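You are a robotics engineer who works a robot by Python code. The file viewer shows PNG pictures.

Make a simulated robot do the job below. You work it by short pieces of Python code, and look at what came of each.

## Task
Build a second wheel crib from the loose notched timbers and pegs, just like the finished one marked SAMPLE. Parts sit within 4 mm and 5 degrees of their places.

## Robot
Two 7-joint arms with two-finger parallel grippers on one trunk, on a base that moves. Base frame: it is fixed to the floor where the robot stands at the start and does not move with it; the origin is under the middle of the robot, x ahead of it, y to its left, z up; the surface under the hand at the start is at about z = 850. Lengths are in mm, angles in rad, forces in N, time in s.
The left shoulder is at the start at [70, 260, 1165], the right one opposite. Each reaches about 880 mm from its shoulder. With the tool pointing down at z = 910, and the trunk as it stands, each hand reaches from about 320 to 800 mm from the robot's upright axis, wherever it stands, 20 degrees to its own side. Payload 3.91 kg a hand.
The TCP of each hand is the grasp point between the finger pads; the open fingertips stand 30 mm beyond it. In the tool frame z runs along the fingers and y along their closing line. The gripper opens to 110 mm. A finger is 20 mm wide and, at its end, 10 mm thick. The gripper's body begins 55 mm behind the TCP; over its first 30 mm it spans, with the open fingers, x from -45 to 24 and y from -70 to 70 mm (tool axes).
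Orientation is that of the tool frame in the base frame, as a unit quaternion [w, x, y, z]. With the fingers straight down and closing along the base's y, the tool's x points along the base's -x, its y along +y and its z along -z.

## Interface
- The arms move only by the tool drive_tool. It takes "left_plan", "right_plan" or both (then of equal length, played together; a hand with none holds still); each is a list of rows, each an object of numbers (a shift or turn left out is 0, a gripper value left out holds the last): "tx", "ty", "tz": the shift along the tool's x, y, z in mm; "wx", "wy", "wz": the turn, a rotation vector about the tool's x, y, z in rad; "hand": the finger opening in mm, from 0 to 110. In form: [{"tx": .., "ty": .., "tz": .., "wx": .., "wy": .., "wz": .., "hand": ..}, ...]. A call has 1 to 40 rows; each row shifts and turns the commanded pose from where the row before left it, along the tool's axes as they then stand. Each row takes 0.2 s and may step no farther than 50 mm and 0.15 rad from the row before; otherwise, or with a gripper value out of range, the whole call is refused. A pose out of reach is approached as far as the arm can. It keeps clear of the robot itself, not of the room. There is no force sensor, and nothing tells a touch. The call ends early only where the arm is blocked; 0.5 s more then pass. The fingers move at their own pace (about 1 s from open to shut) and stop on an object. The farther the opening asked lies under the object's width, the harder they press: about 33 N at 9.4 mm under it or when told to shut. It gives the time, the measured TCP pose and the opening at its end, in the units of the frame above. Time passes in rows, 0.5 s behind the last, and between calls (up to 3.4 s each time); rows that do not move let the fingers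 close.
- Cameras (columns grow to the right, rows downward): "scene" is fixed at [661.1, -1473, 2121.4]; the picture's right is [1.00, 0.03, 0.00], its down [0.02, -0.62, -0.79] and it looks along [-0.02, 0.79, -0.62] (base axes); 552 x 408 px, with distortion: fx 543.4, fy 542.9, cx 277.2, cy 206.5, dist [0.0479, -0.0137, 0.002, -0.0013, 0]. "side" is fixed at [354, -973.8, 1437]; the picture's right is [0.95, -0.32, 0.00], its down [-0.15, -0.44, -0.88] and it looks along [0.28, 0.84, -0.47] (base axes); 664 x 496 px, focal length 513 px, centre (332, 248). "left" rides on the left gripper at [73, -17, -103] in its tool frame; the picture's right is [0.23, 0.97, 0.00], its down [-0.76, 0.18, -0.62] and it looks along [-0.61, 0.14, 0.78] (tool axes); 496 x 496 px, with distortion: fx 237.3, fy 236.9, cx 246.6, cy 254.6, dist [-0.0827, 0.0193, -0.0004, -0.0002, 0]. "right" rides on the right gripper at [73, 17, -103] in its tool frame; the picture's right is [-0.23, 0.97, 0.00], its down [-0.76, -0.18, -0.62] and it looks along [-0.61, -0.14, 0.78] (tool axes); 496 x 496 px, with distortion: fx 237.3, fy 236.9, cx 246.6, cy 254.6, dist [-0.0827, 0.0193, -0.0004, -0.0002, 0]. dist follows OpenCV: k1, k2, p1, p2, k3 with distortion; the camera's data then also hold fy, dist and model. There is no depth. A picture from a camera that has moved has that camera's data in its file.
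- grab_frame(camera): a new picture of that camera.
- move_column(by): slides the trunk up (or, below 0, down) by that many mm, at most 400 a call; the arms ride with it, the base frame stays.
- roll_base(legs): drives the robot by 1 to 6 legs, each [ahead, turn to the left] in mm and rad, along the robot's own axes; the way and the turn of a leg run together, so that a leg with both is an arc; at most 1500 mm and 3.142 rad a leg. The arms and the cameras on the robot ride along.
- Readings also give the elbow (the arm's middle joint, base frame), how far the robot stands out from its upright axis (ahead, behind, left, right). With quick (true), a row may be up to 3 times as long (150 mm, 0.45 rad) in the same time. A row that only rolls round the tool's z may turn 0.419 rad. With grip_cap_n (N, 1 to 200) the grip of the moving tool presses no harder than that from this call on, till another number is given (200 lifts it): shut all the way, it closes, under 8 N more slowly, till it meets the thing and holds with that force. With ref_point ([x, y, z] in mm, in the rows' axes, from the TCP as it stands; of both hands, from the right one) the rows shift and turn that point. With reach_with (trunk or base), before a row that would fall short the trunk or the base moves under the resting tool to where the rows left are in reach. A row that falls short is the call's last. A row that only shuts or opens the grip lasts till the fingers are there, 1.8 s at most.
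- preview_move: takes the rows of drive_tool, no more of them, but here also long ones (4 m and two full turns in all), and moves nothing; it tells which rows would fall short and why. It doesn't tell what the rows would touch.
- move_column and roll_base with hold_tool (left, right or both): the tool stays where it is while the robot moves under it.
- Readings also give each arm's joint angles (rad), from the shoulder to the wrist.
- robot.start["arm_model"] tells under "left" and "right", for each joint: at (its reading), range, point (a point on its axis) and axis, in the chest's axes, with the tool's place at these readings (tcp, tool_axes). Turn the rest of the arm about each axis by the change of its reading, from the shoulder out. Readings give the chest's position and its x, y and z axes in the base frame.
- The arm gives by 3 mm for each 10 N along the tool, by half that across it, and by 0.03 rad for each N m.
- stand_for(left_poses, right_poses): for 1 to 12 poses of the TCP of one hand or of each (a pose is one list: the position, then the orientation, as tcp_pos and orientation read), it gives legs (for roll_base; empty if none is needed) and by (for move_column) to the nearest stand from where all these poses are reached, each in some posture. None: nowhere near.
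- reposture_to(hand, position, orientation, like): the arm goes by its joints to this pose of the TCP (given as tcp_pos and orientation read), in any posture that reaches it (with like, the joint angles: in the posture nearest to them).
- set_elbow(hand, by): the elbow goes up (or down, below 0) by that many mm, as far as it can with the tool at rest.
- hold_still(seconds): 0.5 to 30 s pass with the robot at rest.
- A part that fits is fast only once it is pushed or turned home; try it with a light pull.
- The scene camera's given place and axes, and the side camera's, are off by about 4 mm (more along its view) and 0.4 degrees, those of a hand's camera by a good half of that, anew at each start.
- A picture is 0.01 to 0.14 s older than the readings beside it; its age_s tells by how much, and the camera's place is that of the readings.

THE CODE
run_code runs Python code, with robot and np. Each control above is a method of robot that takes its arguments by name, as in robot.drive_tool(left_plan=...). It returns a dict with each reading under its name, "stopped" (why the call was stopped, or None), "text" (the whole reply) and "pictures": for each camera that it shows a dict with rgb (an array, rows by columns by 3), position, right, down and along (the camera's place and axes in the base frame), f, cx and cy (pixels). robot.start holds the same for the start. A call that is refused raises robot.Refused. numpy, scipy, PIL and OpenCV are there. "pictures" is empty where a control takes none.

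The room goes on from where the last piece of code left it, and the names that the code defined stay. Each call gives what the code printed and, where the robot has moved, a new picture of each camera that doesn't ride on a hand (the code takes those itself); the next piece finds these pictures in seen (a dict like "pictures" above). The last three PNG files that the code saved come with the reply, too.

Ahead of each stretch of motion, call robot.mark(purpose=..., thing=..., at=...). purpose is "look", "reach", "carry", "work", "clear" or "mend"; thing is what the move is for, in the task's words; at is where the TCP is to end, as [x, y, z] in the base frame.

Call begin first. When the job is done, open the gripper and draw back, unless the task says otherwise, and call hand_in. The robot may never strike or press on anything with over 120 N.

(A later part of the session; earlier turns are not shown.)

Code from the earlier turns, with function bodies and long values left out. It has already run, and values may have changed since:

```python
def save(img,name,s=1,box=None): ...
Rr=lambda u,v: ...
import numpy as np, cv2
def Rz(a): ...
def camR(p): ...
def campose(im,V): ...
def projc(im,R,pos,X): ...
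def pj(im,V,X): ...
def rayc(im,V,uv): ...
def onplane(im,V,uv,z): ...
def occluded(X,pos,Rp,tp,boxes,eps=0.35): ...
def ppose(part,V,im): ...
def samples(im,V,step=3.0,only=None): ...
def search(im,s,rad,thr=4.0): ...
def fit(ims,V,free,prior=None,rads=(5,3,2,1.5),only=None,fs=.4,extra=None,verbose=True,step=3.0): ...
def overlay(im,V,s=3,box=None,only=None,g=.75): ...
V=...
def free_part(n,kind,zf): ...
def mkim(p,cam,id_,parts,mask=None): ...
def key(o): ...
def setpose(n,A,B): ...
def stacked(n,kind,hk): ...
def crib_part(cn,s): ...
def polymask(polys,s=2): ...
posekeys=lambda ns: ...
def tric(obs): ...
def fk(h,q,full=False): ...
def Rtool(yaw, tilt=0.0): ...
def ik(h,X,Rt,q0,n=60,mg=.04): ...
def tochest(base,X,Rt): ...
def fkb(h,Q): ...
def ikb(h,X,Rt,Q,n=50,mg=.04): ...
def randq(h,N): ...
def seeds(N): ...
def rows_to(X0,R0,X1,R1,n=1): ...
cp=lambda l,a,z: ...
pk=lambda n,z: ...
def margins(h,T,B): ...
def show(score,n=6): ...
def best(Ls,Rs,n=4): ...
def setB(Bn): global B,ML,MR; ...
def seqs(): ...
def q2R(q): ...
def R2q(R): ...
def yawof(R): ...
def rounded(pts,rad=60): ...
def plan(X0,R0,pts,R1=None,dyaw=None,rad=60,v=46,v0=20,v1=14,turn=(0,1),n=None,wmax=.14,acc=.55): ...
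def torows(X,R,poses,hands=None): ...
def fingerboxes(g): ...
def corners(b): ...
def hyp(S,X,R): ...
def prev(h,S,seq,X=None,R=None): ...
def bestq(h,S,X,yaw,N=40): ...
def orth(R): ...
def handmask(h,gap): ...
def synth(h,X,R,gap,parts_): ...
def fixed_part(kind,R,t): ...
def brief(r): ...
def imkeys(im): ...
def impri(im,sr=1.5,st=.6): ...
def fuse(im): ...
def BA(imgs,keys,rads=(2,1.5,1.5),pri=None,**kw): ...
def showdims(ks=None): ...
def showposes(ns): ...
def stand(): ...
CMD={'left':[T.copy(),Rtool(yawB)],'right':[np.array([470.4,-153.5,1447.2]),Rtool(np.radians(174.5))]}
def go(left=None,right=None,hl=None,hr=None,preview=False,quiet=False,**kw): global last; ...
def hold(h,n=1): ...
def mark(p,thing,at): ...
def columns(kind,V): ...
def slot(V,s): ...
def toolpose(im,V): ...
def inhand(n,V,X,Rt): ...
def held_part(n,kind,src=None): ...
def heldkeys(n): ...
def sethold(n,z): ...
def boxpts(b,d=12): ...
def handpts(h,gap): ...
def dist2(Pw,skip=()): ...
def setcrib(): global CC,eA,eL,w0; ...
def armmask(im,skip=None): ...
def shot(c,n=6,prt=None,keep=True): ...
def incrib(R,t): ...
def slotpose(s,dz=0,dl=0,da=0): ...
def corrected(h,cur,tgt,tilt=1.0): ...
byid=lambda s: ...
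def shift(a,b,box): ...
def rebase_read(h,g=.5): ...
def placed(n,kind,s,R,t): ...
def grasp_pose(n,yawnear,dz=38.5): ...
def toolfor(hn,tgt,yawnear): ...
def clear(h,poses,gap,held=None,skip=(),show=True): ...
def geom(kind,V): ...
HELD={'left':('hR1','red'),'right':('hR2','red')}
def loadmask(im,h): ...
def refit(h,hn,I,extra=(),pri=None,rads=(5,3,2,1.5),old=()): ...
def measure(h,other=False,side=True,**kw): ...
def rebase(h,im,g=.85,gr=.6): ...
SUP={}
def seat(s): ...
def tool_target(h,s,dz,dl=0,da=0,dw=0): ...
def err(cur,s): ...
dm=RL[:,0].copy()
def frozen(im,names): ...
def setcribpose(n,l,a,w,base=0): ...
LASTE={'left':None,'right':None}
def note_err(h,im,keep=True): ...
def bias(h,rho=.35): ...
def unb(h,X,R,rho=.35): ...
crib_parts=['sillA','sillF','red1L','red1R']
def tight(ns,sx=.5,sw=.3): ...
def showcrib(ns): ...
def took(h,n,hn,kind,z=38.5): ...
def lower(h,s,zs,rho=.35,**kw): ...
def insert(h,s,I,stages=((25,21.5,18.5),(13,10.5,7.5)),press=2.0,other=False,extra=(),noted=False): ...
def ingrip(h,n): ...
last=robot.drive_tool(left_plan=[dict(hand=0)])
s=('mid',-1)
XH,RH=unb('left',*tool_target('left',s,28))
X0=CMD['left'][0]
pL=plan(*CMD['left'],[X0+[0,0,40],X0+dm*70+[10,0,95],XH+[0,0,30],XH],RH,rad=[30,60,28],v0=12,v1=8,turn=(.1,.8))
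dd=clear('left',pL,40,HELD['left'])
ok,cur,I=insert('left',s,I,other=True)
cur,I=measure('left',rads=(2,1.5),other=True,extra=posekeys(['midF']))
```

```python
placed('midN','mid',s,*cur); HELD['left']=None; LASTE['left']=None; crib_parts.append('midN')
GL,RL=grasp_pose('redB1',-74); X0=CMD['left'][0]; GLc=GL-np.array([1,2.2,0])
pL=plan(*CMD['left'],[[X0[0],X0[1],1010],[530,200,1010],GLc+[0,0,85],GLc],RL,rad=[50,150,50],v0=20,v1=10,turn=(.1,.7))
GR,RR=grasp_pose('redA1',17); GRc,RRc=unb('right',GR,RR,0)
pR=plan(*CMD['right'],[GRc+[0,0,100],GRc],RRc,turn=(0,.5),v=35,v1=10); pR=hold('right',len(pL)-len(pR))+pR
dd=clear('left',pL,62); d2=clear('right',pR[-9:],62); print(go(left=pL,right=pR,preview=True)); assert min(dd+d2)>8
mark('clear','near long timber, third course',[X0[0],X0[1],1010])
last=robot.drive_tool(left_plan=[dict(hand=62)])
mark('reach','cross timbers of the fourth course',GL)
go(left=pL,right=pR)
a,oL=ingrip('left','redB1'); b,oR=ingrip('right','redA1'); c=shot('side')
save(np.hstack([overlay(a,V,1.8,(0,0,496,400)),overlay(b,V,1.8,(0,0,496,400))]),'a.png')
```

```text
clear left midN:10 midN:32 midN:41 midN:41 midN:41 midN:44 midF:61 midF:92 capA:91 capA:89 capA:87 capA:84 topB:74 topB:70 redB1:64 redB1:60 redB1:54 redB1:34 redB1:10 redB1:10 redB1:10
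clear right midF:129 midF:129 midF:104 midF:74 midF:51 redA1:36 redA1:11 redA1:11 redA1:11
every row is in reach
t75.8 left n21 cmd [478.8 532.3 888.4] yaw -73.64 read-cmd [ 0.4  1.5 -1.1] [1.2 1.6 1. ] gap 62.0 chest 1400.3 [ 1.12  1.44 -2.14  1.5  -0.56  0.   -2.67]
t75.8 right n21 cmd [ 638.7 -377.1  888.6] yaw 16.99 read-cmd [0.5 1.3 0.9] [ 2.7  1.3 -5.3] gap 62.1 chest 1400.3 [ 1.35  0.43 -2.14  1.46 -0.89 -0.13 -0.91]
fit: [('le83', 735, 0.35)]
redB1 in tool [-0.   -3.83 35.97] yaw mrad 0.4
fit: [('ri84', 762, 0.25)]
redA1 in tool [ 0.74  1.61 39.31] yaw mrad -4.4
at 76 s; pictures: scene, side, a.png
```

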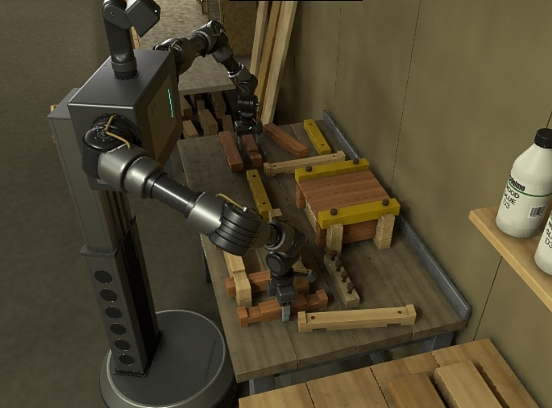

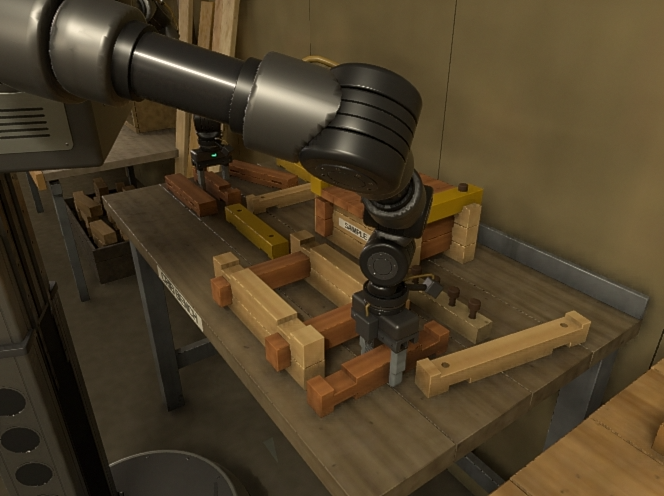

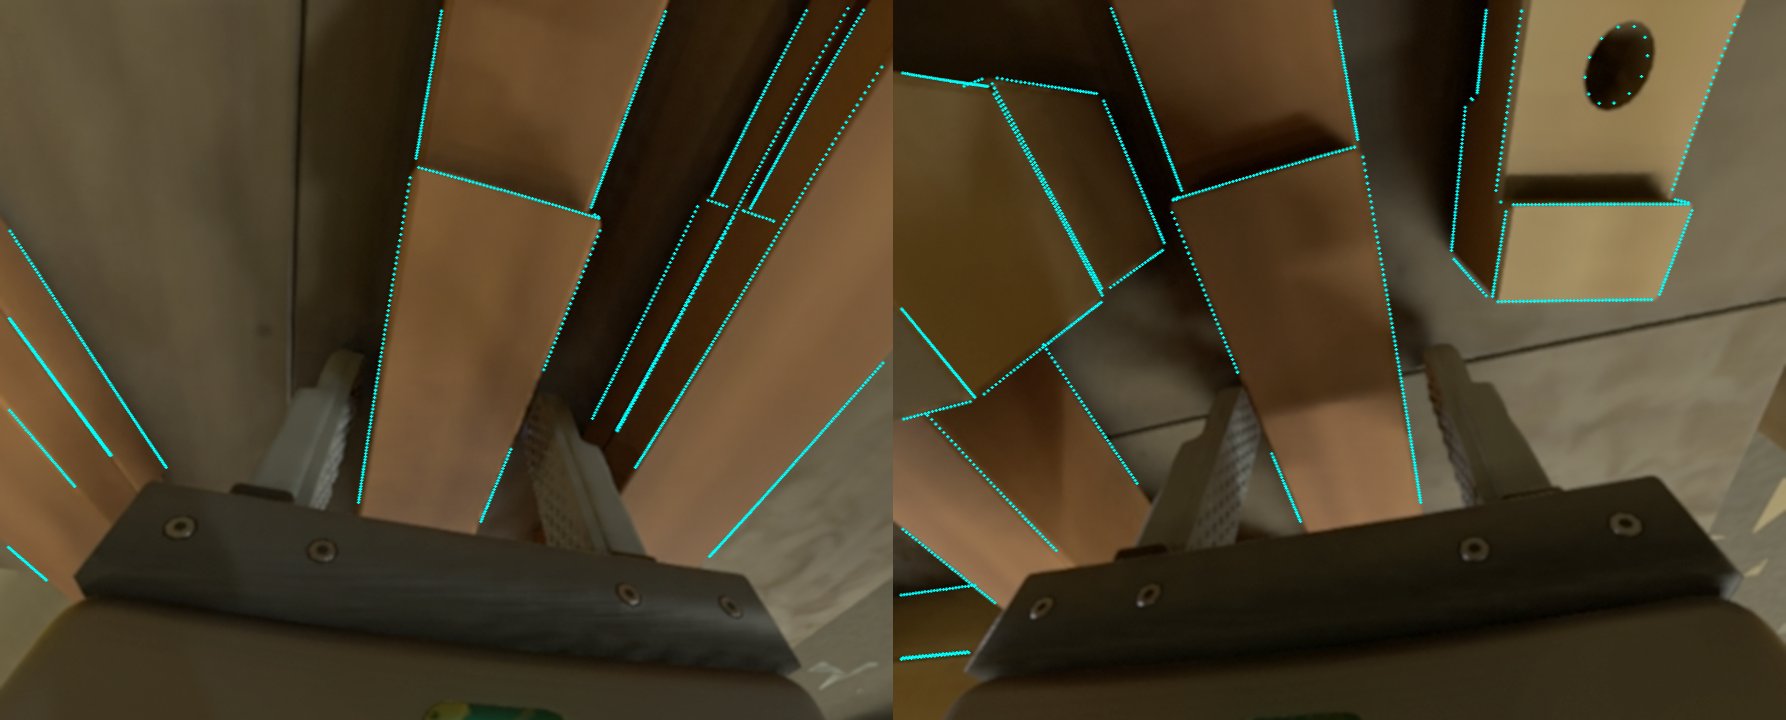

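```python
last=robot.drive_tool(left_plan=[dict(hand=0)],right_plan=[dict(hand=0)]); print(last['left_finger_gap'],last['right_finger_gap'])
took('left','redB1','hR3','red',38.); took('right','redA1','hR4','red',39.); V['hR4_x']=.7
SUP['red2']=('midN','midF'); s=('red2',-1)
R_,t_,_=seat(s); XH,RH=unb('left',*toolfor('hR3',(R_,t_+[0,0,28]),17)); X0=CMD['left'][0]
pL=plan(*CMD['left'],[[X0[0],X0[1],985],[525,300,1010],[515,60,1020],XH+[0,0,36],XH],RH,rad=[50,120,100,30],v0=12,v1=8,turn=(.2,.85))
X0=CMD['right'][0]
pR=plan(*CMD['right'],[[X0[0],X0[1],1000],cp(195,0,1030)],CMD['right'][1],v0=10,v1=10,v=25,rad=30)
pR=hold('right',len(pL)-len(pR)-2)+pR
dd=clear('left',pL,40,HELD['left']); d2=clear('right',pR[-9:],40,HELD['right']); assert min(dd[1:-2]+d2)>10
mark('carry','left cross timber, fourth course',XH-[0,0,28])
go(left=pL,right=pR)
cur,I=measure('left',extra=posekeys(['midN','midF'])); e=err(cur,s); showcrib(crib_parts)
save(overlay(I[0],V,3,(0,0,496,400)),'a.png'); save(overlay(I[1],V,6,(190,180,460,420)),'b.png')
```

```text
39.7 39.9
clear left plA2:30 plA2:34 topB:52 topB:59 topB:64 topB:69 topB:72 topB:78 Stop-1:60 Scap-1:41 Scap-1:27 Scap-1:19 Scap-1:18 Scap-1:28 Splank-3:39 midN:42 midN:42 midN:33 midN:16 midN:6
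clear right sillF:22 sillF:22 sillF:22 midF:22 midF:22 midF:22 midF:32 midF:44 midF:52
t81.6 left n20 cmd [532.5 -72.8 983.9] yaw 16.83 read-cmd [ 1.9  0.7 -0.1] [ 0.9  0.9 -6.9] gap 39.7 chest 1397.6 [ 1.46  0.06 -2.02  1.95 -1.19 -0.27  0.68]
t81.6 right n20 cmd [ 620.1 -364.7 1030. ] yaw 16.99 read-cmd [ 0.8 -0.8 -0.2] [ 3.  -0.7 -1.4] gap 40.1 chest 1397.6 [ 1.62  0.52 -2.05  1.85 -1.12 -0.08 -0.66]
fit: [('le86', 743, 0.16), ('si87', 945, 0.29)]
held in crib frame [-109.52    0.16   96.96] yaw -1.1 mrad tilt [3.  1.5] | in hand [-0.84 -0.09 37.58  1.01 -0.99 -0.42] | true-cmd [ 1.3 -0.1  0.5] [ 0.6  1.7 -4.4] | corr [-0.6  0.9 -1.9 -0.4  0.4  0.2]
>>> from seat: along 0.55 across 0.77 height 29.30 yaw -6.8 mrad; support spacing 179.36
sillA [  0.01 -89.83] yaw -0.5 | sillF [-0.08 90.2 ] yaw 2.1 | red1L [-110.37    0.16] yaw 5.4 | red1R [109.98  -0.33] yaw 2.1 | midF [-0.63 89.  ] yaw -0.7 | midN [  0.39 -90.64] yaw -3.3 |
at 82 s; pictures: scene, side, a.png, b.png
```

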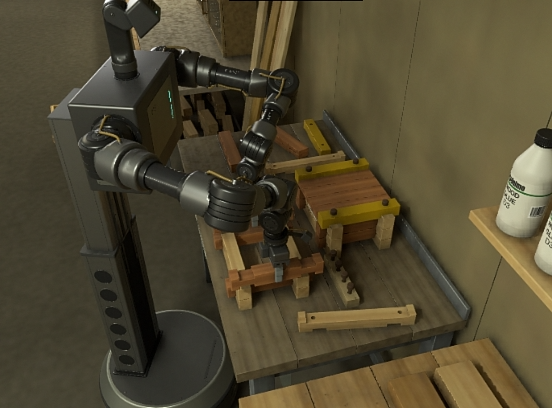

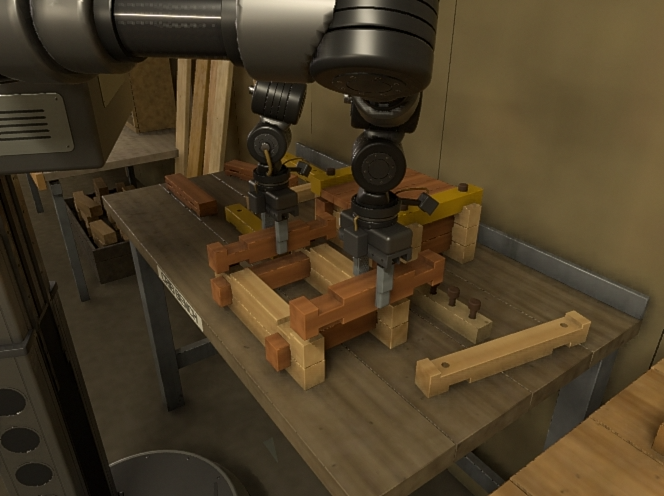

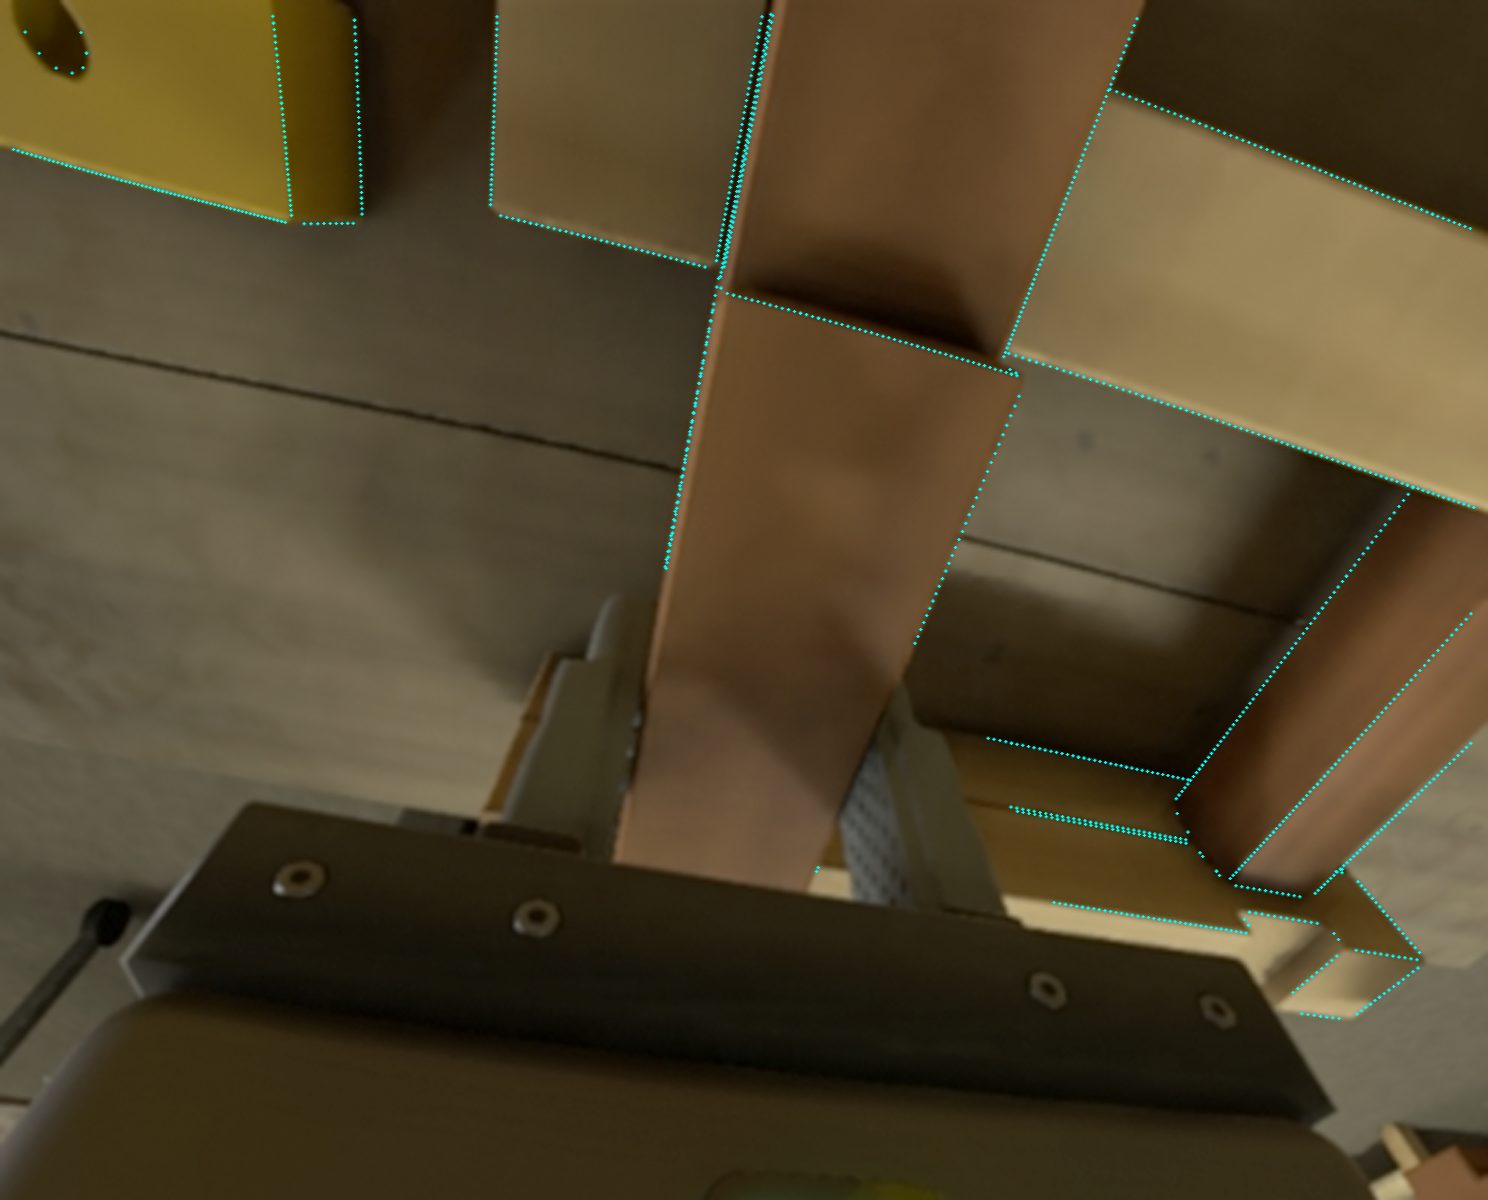

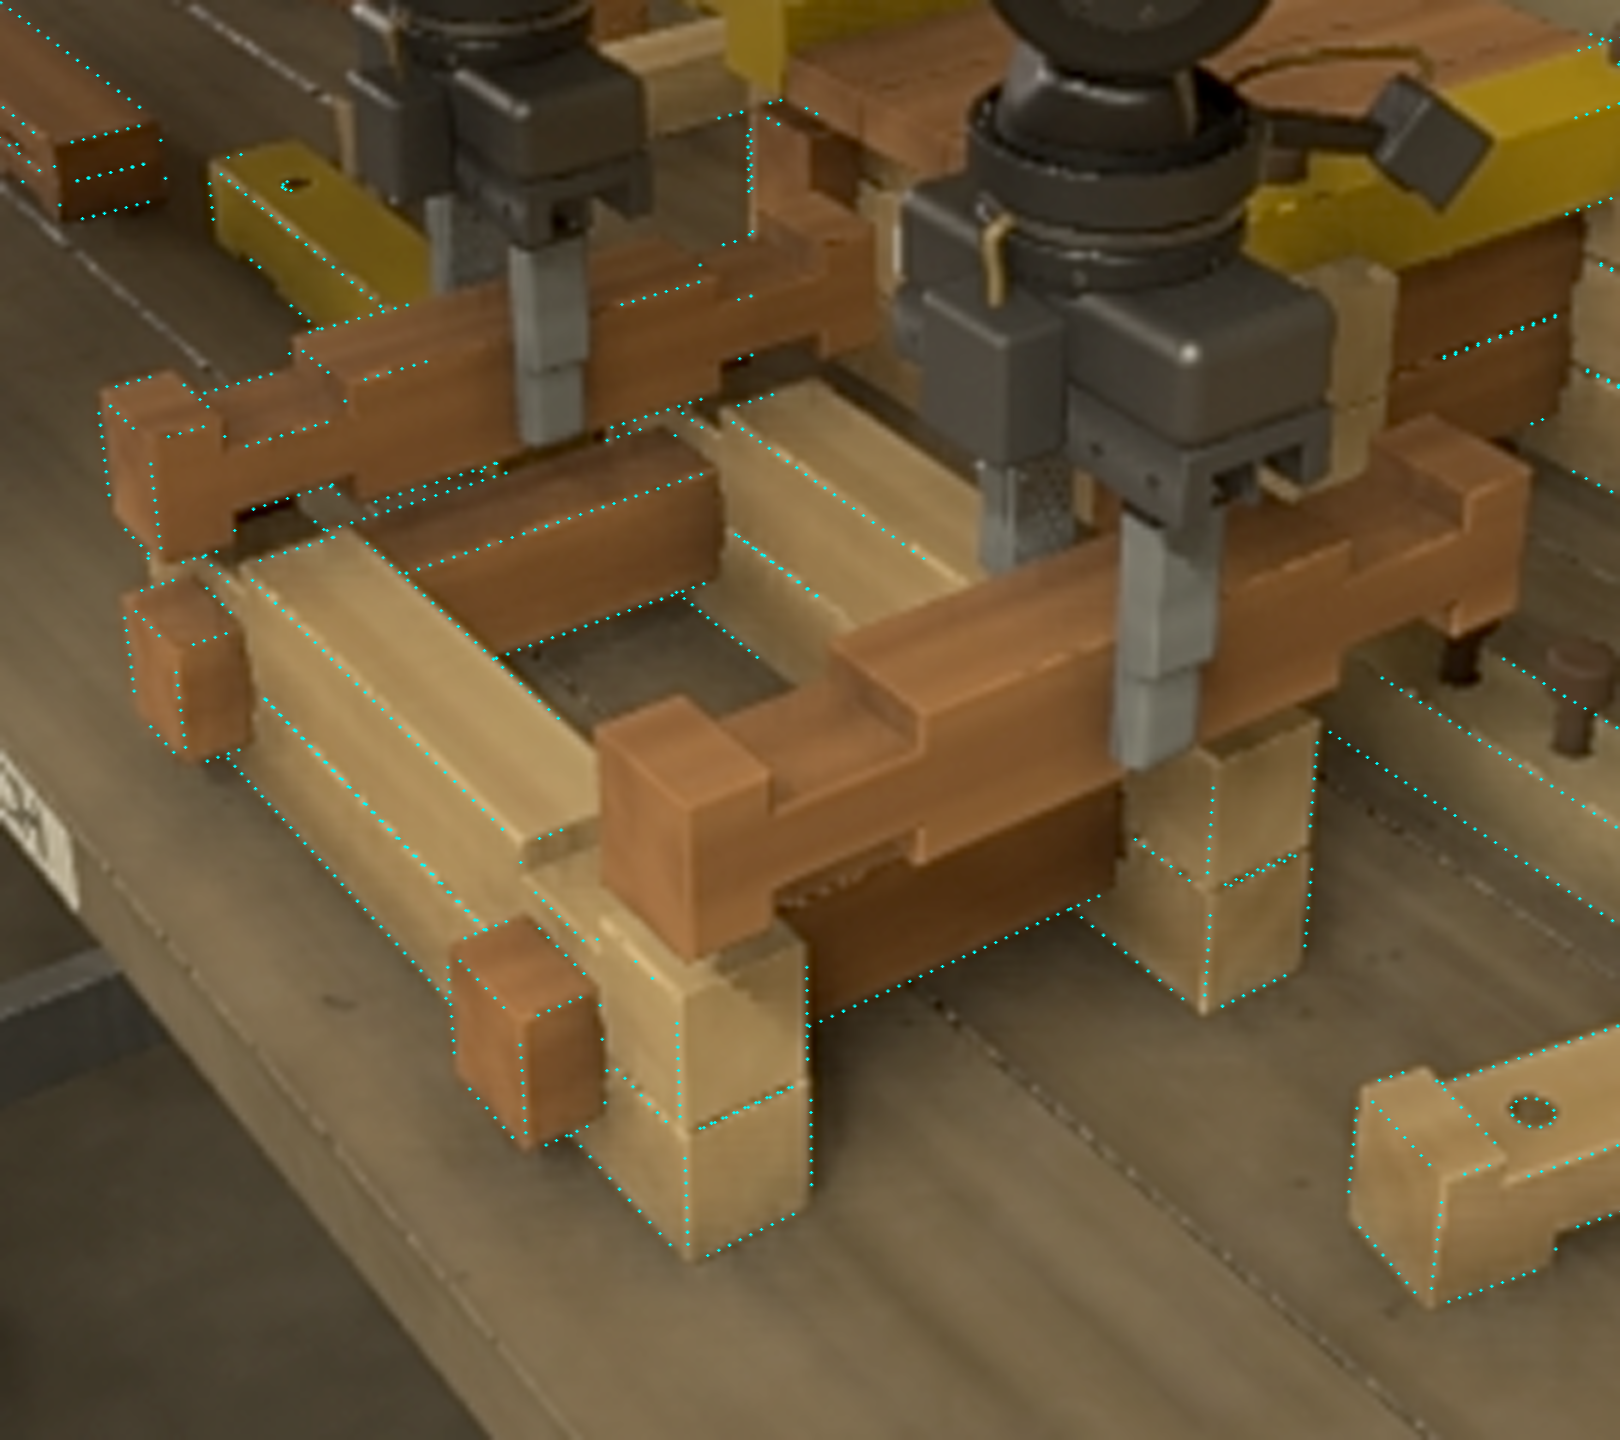

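```python
ok,cur,I=insert('left',s,I); print(ok)
save(overlay(I[-1],V,6,(190,180,460,420)),'b.png')
```

```text
t82.5 left n3 cmd [532.3 -72.5 973.7] yaw 17.03 read-cmd [0.5 0.4 1.1] [ 1.8 -0.6  1.9] gap 39.7 chest 1397.6 [ 1.43  0.06 -2.03  1.93 -1.18 -0.29  0.66]
fit: [('le88', 666, 0.17), ('si89', 927, 0.29)]
held in crib frame [-110.6    -0.81   86.18] yaw 8.1 mrad tilt [3.3 1.5] | in hand [-0.91 -0.04 37.68  1.21 -1.96 -0.17] | true-cmd [0.3 0.5 0.1] [1.7 1.3 1.6] | corr [-0.5 -0.9 -0.5  0.1 -0.1  0.4]
>>> from seat: along -0.53 across -0.21 height 18.51 yaw 2.4 mrad; support spacing 179.36
t83.3 left n3 cmd [532.8 -72.6 962.9] yaw 16.92 read-cmd [ 0.7 -0.6  1.1] [2.  1.4 1.8] gap 39.7 chest 1397.6 [ 1.41  0.06 -2.04  1.91 -1.17 -0.3   0.64]
fit: [('le90', 705, 0.14), ('si91', 897, 0.28)]
held in crib frame [-109.56   -0.48   76.73] yaw 7.0 mrad tilt [3.4 1.6] | in hand [-0.83 -0.05 37.63  1.18 -0.86 -0.37] | true-cmd [ 0.4 -0.3  1.4] [2.  2.4 2.3] | corr [-0.5  0.9 -1.9 -0.  -0.1  0.6]
>>> from seat: along 0.51 across 0.12 height 9.06 yaw 1.3 mrad; support spacing 179.36
t84.1 left n2 cmd [532.6 -72.4 952.8] yaw 16.89 read-cmd [ 1.1 -1.2  3.5] [ 0.2  1.8 -1.7] gap 39.7 chest 1398.0 [ 1.4   0.06 -2.05  1.88 -1.16 -0.31  0.62]
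fit: [('le92', 703, 0.19), ('si93', 905, 0.27)]
held in crib frame [-109.81   -0.38   68.11] yaw 4.1 mrad tilt [ 1.6 -1.5] | in hand [-0.78 -0.04 37.72  1.33  0.87 -0.51] | true-cmd [ 0.5 -0.3  3. ] [ 0.7  1.2 -0.2] | corr [ 0.8  0.5 -0.7 -1.2 -0.2  0.6]
>>> from seat: along 0.26 across 0.22 height 0.45 yaw -1.6 mrad; support spacing 179.36
True
at 84 s; pictures: scene, side, b.png
```

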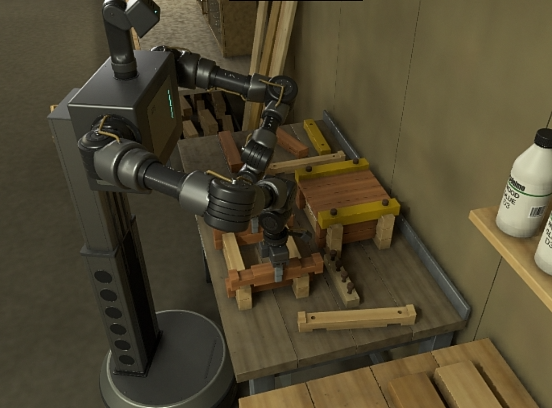

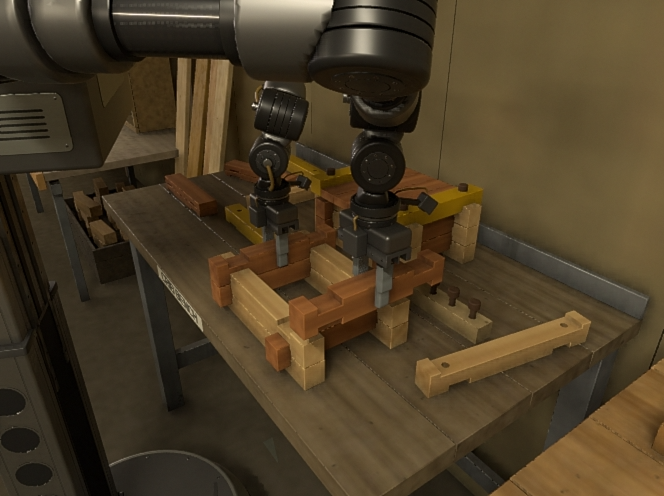

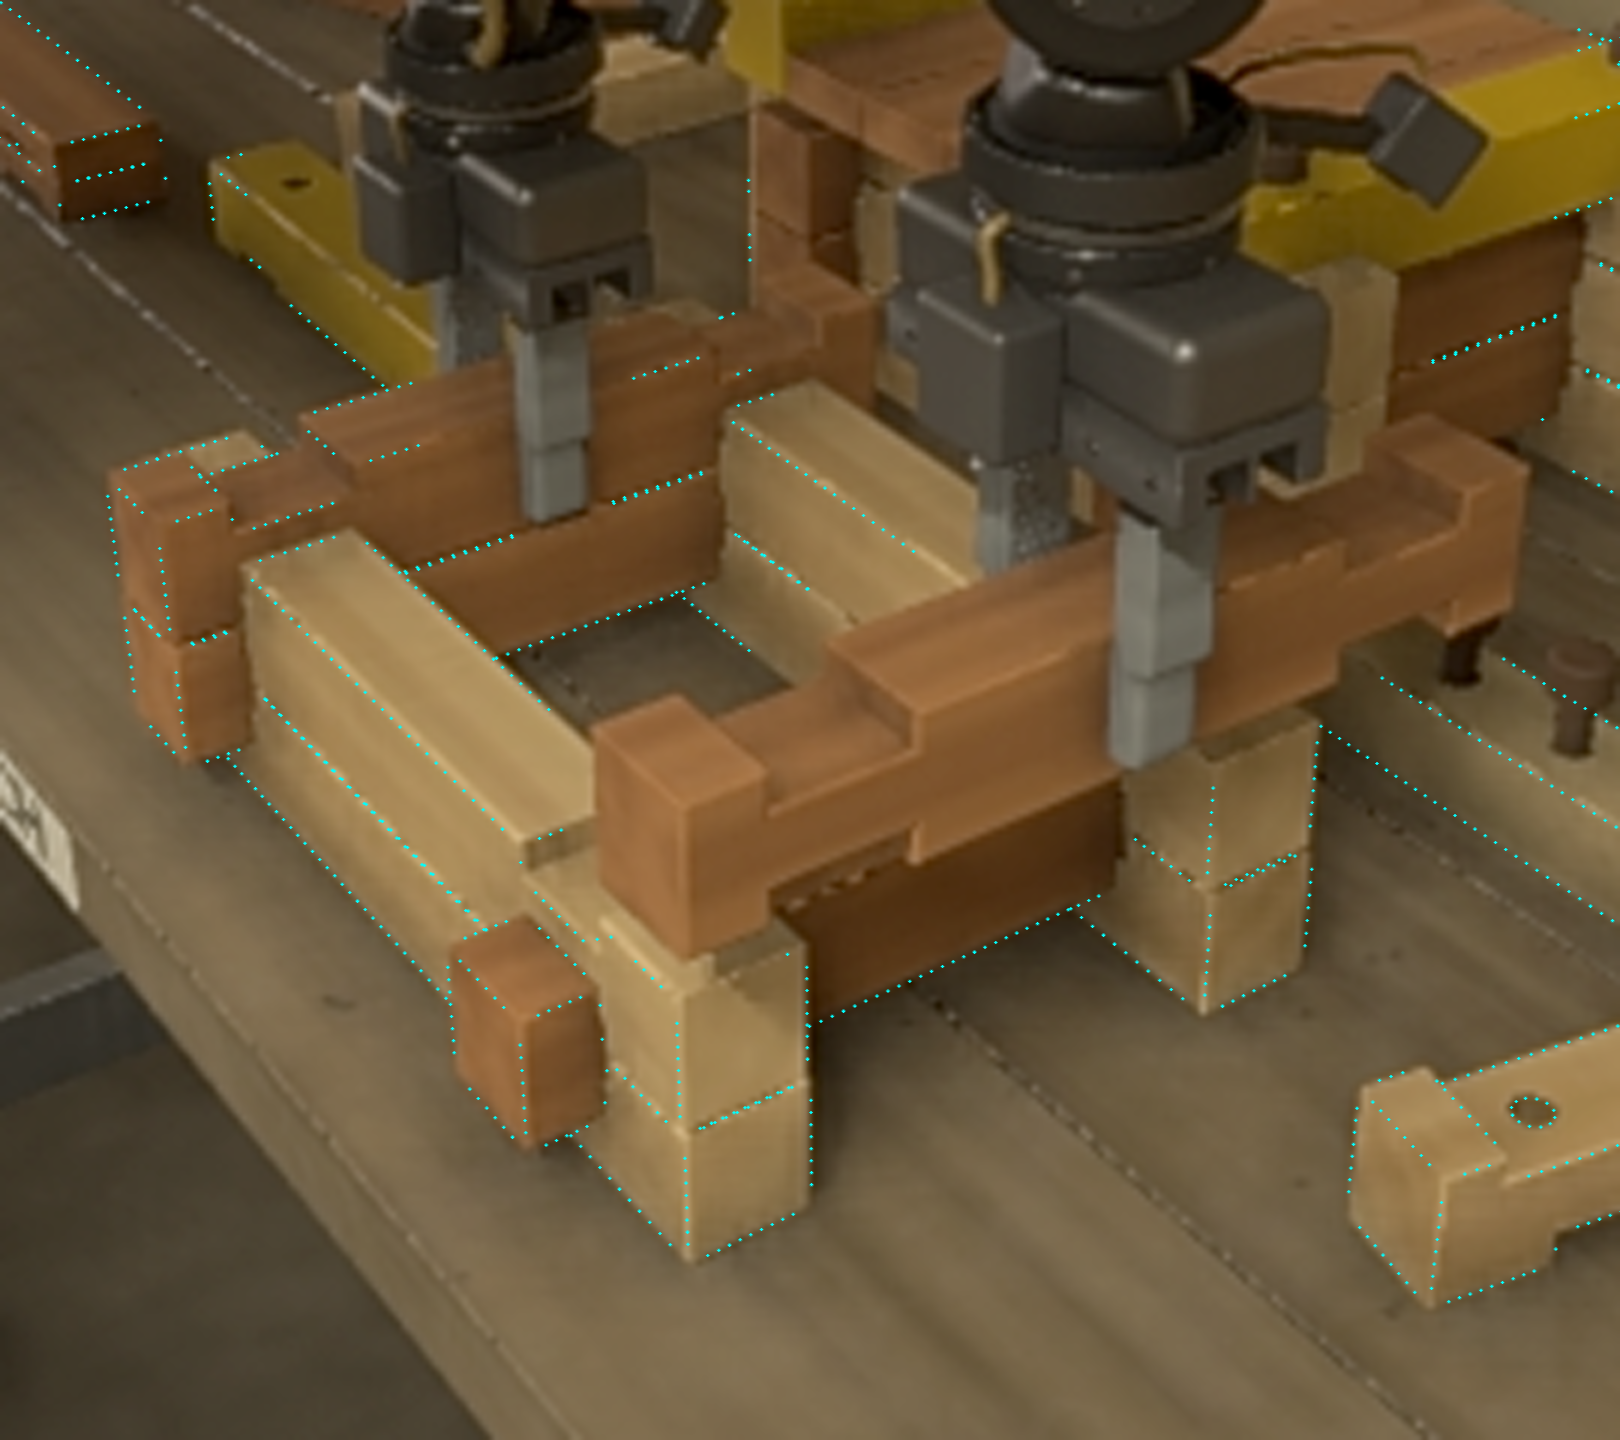

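```python
placed('red2L','red',s,*cur); HELD['left']=None; LASTE['left']=None; crib_parts.append('red2L')
GL,RL=grasp_pose('topB',17,38.); X0=CMD['left'][0]; HL=GL+[0,0,130]
pL=plan(*CMD['left'],[[X0[0],X0[1],1040],[560,220,1045],HL],RL,rad=[50,150],v0=20,v1=20,turn=(.1,.7))
s=('red2',1); XH,RH=unb('right',*tool_target('right',s,28))
pR=plan(*CMD['right'],[XH+[0,0,40],XH],RH,v=25,v0=15,v1=8,rad=35,turn=(0,.6)); pR=hold('right',max(0,len(pL)-len(pR)))+pR
dd=clear('left',pL,62); d2=clear('right',pR[-8:],40,HELD['right']); assert min(dd+d2[:-2])>8
mark('clear','left cross timber, fourth course',HL)
last=robot.drive_tool(left_plan=[dict(hand=62)])
mark('carry','right cross timber, fourth course',XH-[0,0,28])
go(left=pL,right=pR)
cur,I=measure('right',extra=posekeys(['midN','midF'])); e=err(cur,s); showcrib(crib_parts)
aT=shot('left')
save(overlay(I[0],V,3,(0,0,496,400)),'a.png'); save(overlay(aT,V,3,(0,0,496,400)),'b.png')
```

```text
clear left red2L:11 red2L:29 red2L:49 red2L:55 midF:78 midF:99 Scap-1:96 Scap-1:76 Scap-1:74 Stop-1:84 Stop-1:104 topB:110 topB:106 topB:103
clear right midF:52 midF:52 midF:50 midF:49 midF:46 midF:31 midF:16 midF:6
t88.0 left n14 cmd [ 712.9  399.5 1017.9] yaw 17.45 read-cmd [ 1.4  1.7 -0.9] [-6.2  1.1 -1.6] gap 62.1 chest 1400.2 [ 1.62  1.   -2.15  1.35 -1.05  0.14 -0.8 ]
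t88.0 right n14 cmd [ 593.8 -283.3  984.8] yaw 16.91 read-cmd [0.6 0.7 0.7] [ 3.  -0.7 -0. ] gap 40.1 chest 1400.2 [ 1.5   0.33 -2.05  1.83 -1.1  -0.19 -0.48]
fit: [('ri94', 701, 0.18), ('si95', 1480, 0.27)]
held in crib frame [109.11  -0.67  94.53] yaw 4.3 mrad tilt [1.5 0.2] | in hand [ 0.71  0.28 38.91  0.63 -0.04  1.32] | true-cmd [ 0.3  0.7 -1.4] [ 1.7 -0.6  1.4] | corr [ 0.2  1.8 -0.7  0.  -0.8  1.5]
>>> from seat: along -0.77 across 0.23 height 26.86 yaw 0.6 mrad; support spacing 180.12
sillA [  0.01 -89.83] yaw -0.5 | sillF [-0.08 90.2 ] yaw 2.1 | red1L [-110.37    0.16] yaw 5.4 | red1R [109.98  -0.33] yaw 2.1 | midF [-0.4  89.37] yaw -1.9 | midN [  0.27 -90.6 ] yaw -3.3 | red2L [-109.81   -0.38] yaw 4.1 |
at 88 s; pictures: scene, side, a.png, b.png
```

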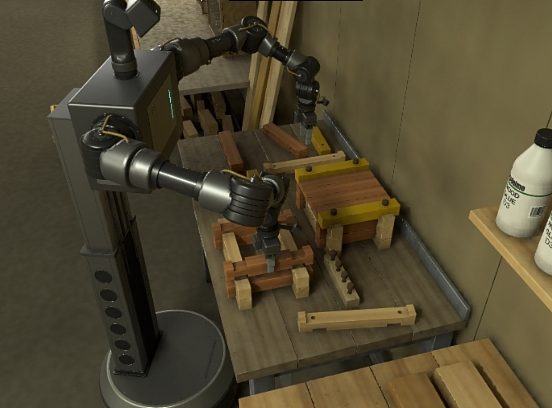

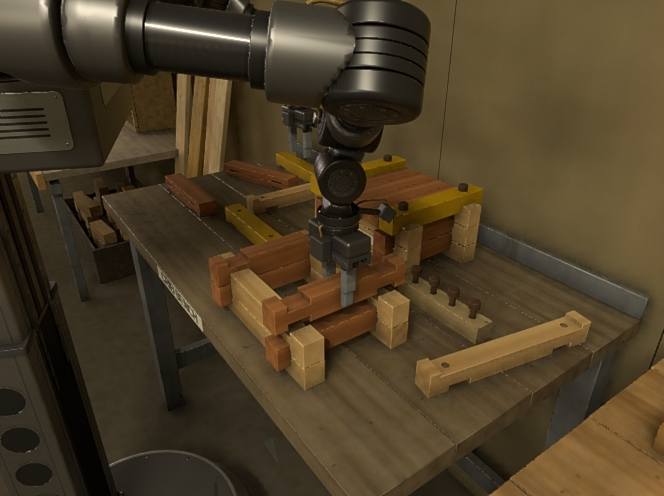

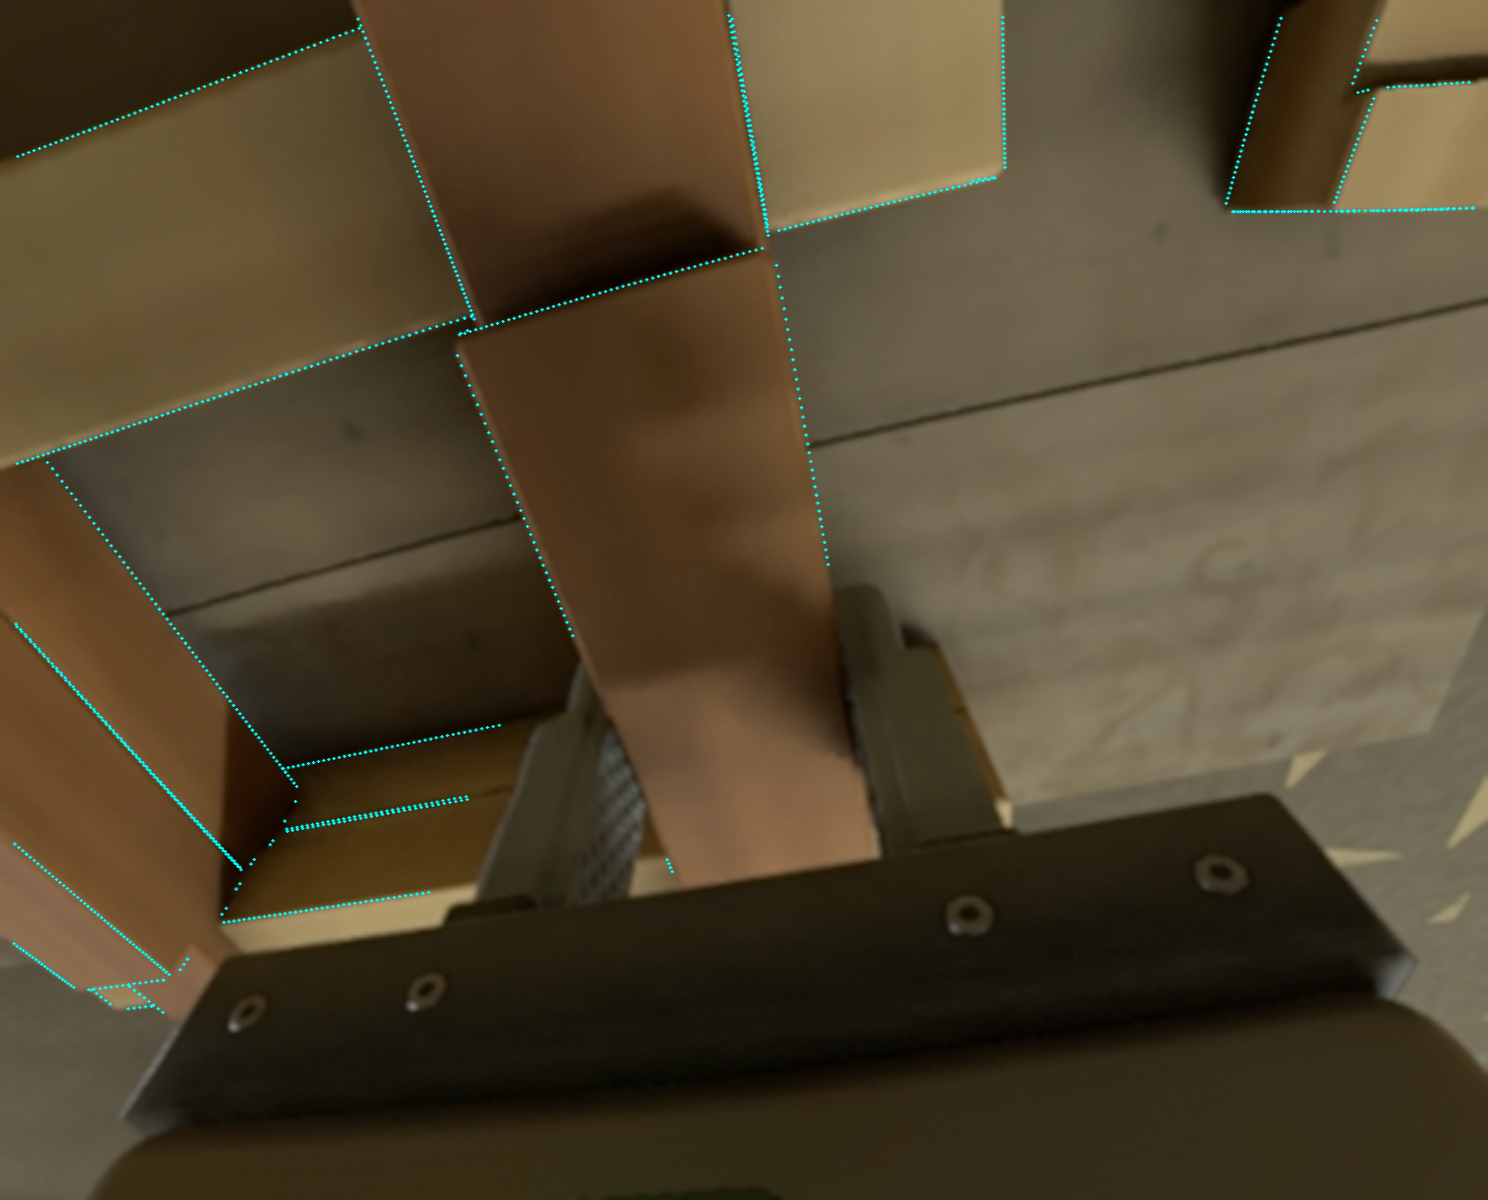

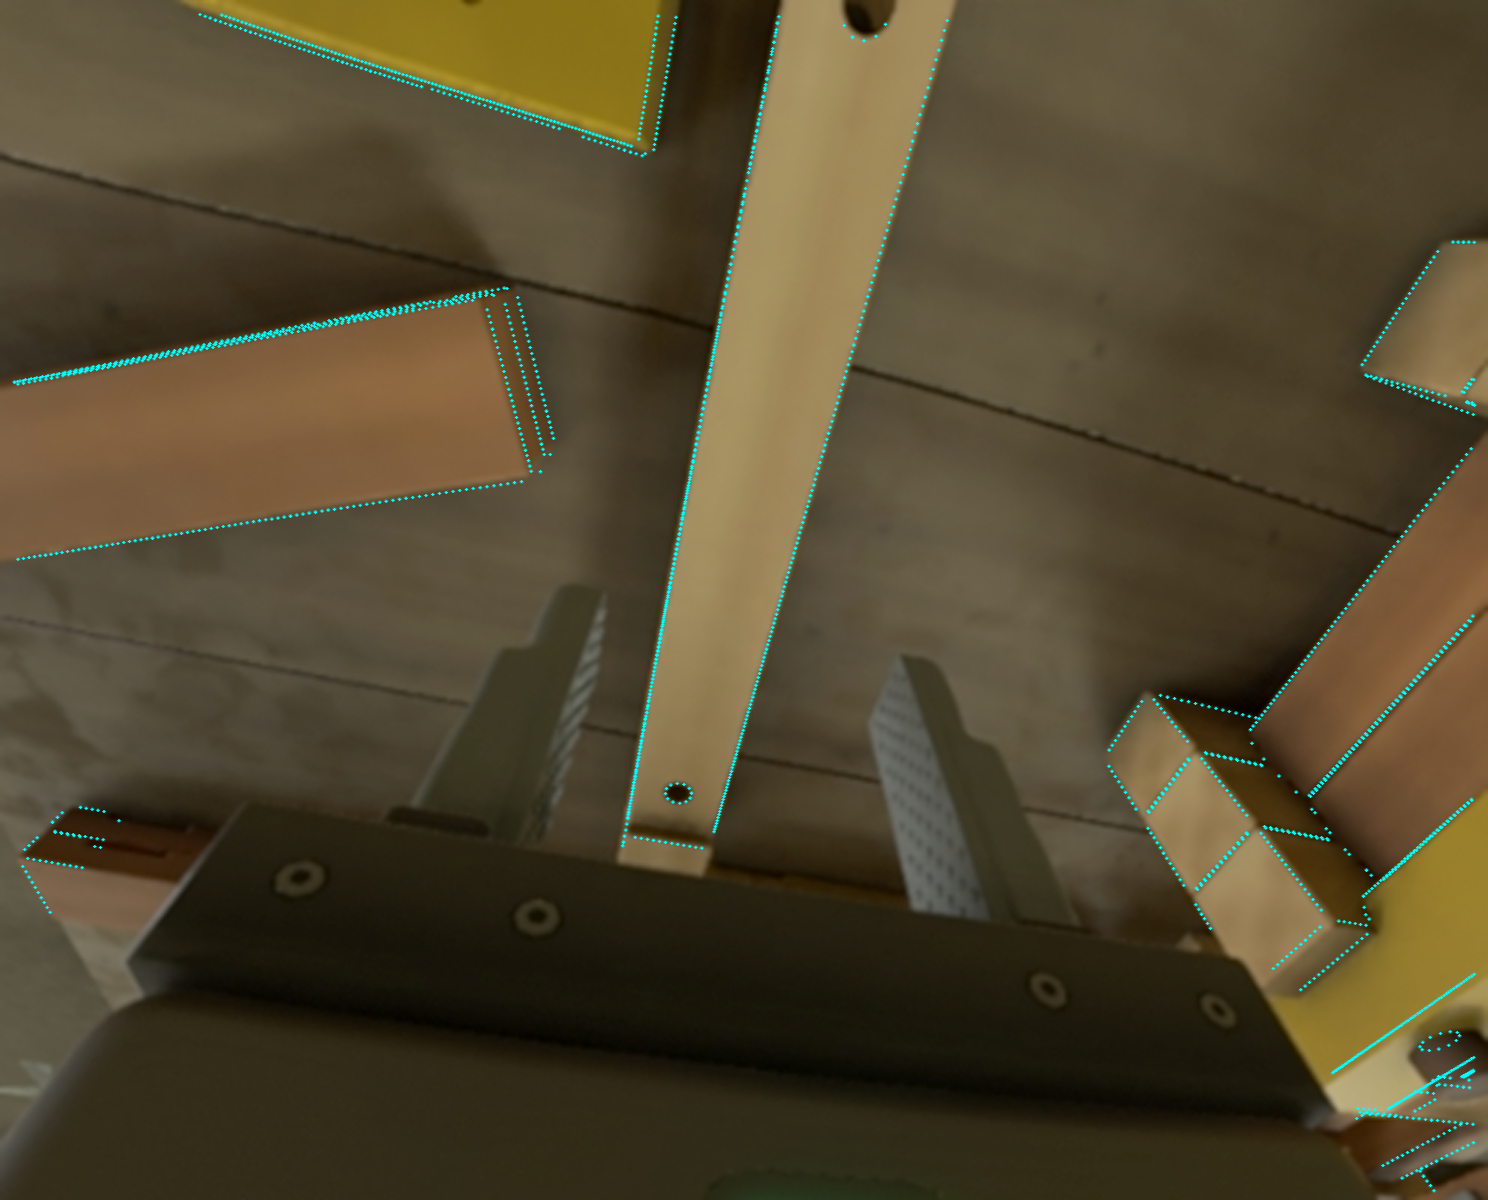

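```python
ok,cur,I=insert('right',s,I); print(ok)
save(overlay(I[-1],V,6,(190,180,460,420)),'b.png')
```

```text
t89.3 right n3 cmd [ 593.9 -283.6  975.8] yaw 16.87 read-cmd [0.5 0.9 0.2] [ 1.4 -0.8  0.6] gap 40.1 chest 1400.1 [ 1.48  0.32 -2.05  1.82 -1.09 -0.2  -0.5 ]
fit: [('ri97', 652, 0.17), ('si98', 1442, 0.27)]
held in crib frame [109.55  -1.64  85.8 ] yaw 3.8 mrad tilt [-0.4 -0.3] | in hand [ 0.72  0.28 39.02  0.58  0.39  1.22] | true-cmd [-0.6  0.4 -1.1] [ 0.4 -1.   1.4] | corr [ 0.1  1.4 -0.3 -0.1  0.1  1.5]
>>> from seat: along -0.33 across -0.74 height 18.13 yaw 0.0 mrad; support spacing 180.12
t90.3 right n3 cmd [ 594.3 -283.5  964.9] yaw 16.87 read-cmd [ 0.1  0.8 -0.6] [ 2.8 -0.6 -3.3] gap 40.1 chest 1400.1 [ 1.46  0.32 -2.06  1.79 -1.08 -0.22 -0.52]
fit: [('ri99', 627, 0.24), ('si100', 1422, 0.27)]
held in crib frame [109.69  -0.99  75.92] yaw 2.6 mrad tilt [ 1.9 -1.2] | in hand [ 0.65  0.42 38.42  1.25 -0.87  1.59] | true-cmd [-0.3  0.4 -0.6] [ 2.  -2.7  0.7] | corr [ 0.6  2.2 -1.3 -0.6  0.   0.3]
>>> from seat: along -0.20 across -0.08 height 8.25 yaw -1.1 mrad; support spacing 180.12
t91.1 right n2 cmd [ 594.2 -283.5  954.6] yaw 16.91 read-cmd [0.6 0.4 3.6] [ 1.2  0.2 -2. ] gap 40.1 chest 1400.2 [ 1.44  0.32 -2.06  1.77 -1.07 -0.22 -0.53]
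fit: [('ri101', 624, 0.18), ('si102', 1392, 0.25)]
held in crib frame [109.47  -1.02  67.89] yaw 3.6 mrad tilt [-0.7  1.3] | in hand [ 0.62  0.1  39.68  0.23 -1.17  0.49] | true-cmd [-0.2  0.3  2.9] [ 0.6 -1.9 -0.1] | corr [ 0.5  1.3 -0.3 -0.6 -0.5  1.2]
>>> from seat: along -0.42 across -0.11 height 0.22 yaw -0.1 mrad; support spacing 180.12
True
at 91 s; pictures: scene, side, b.png
```

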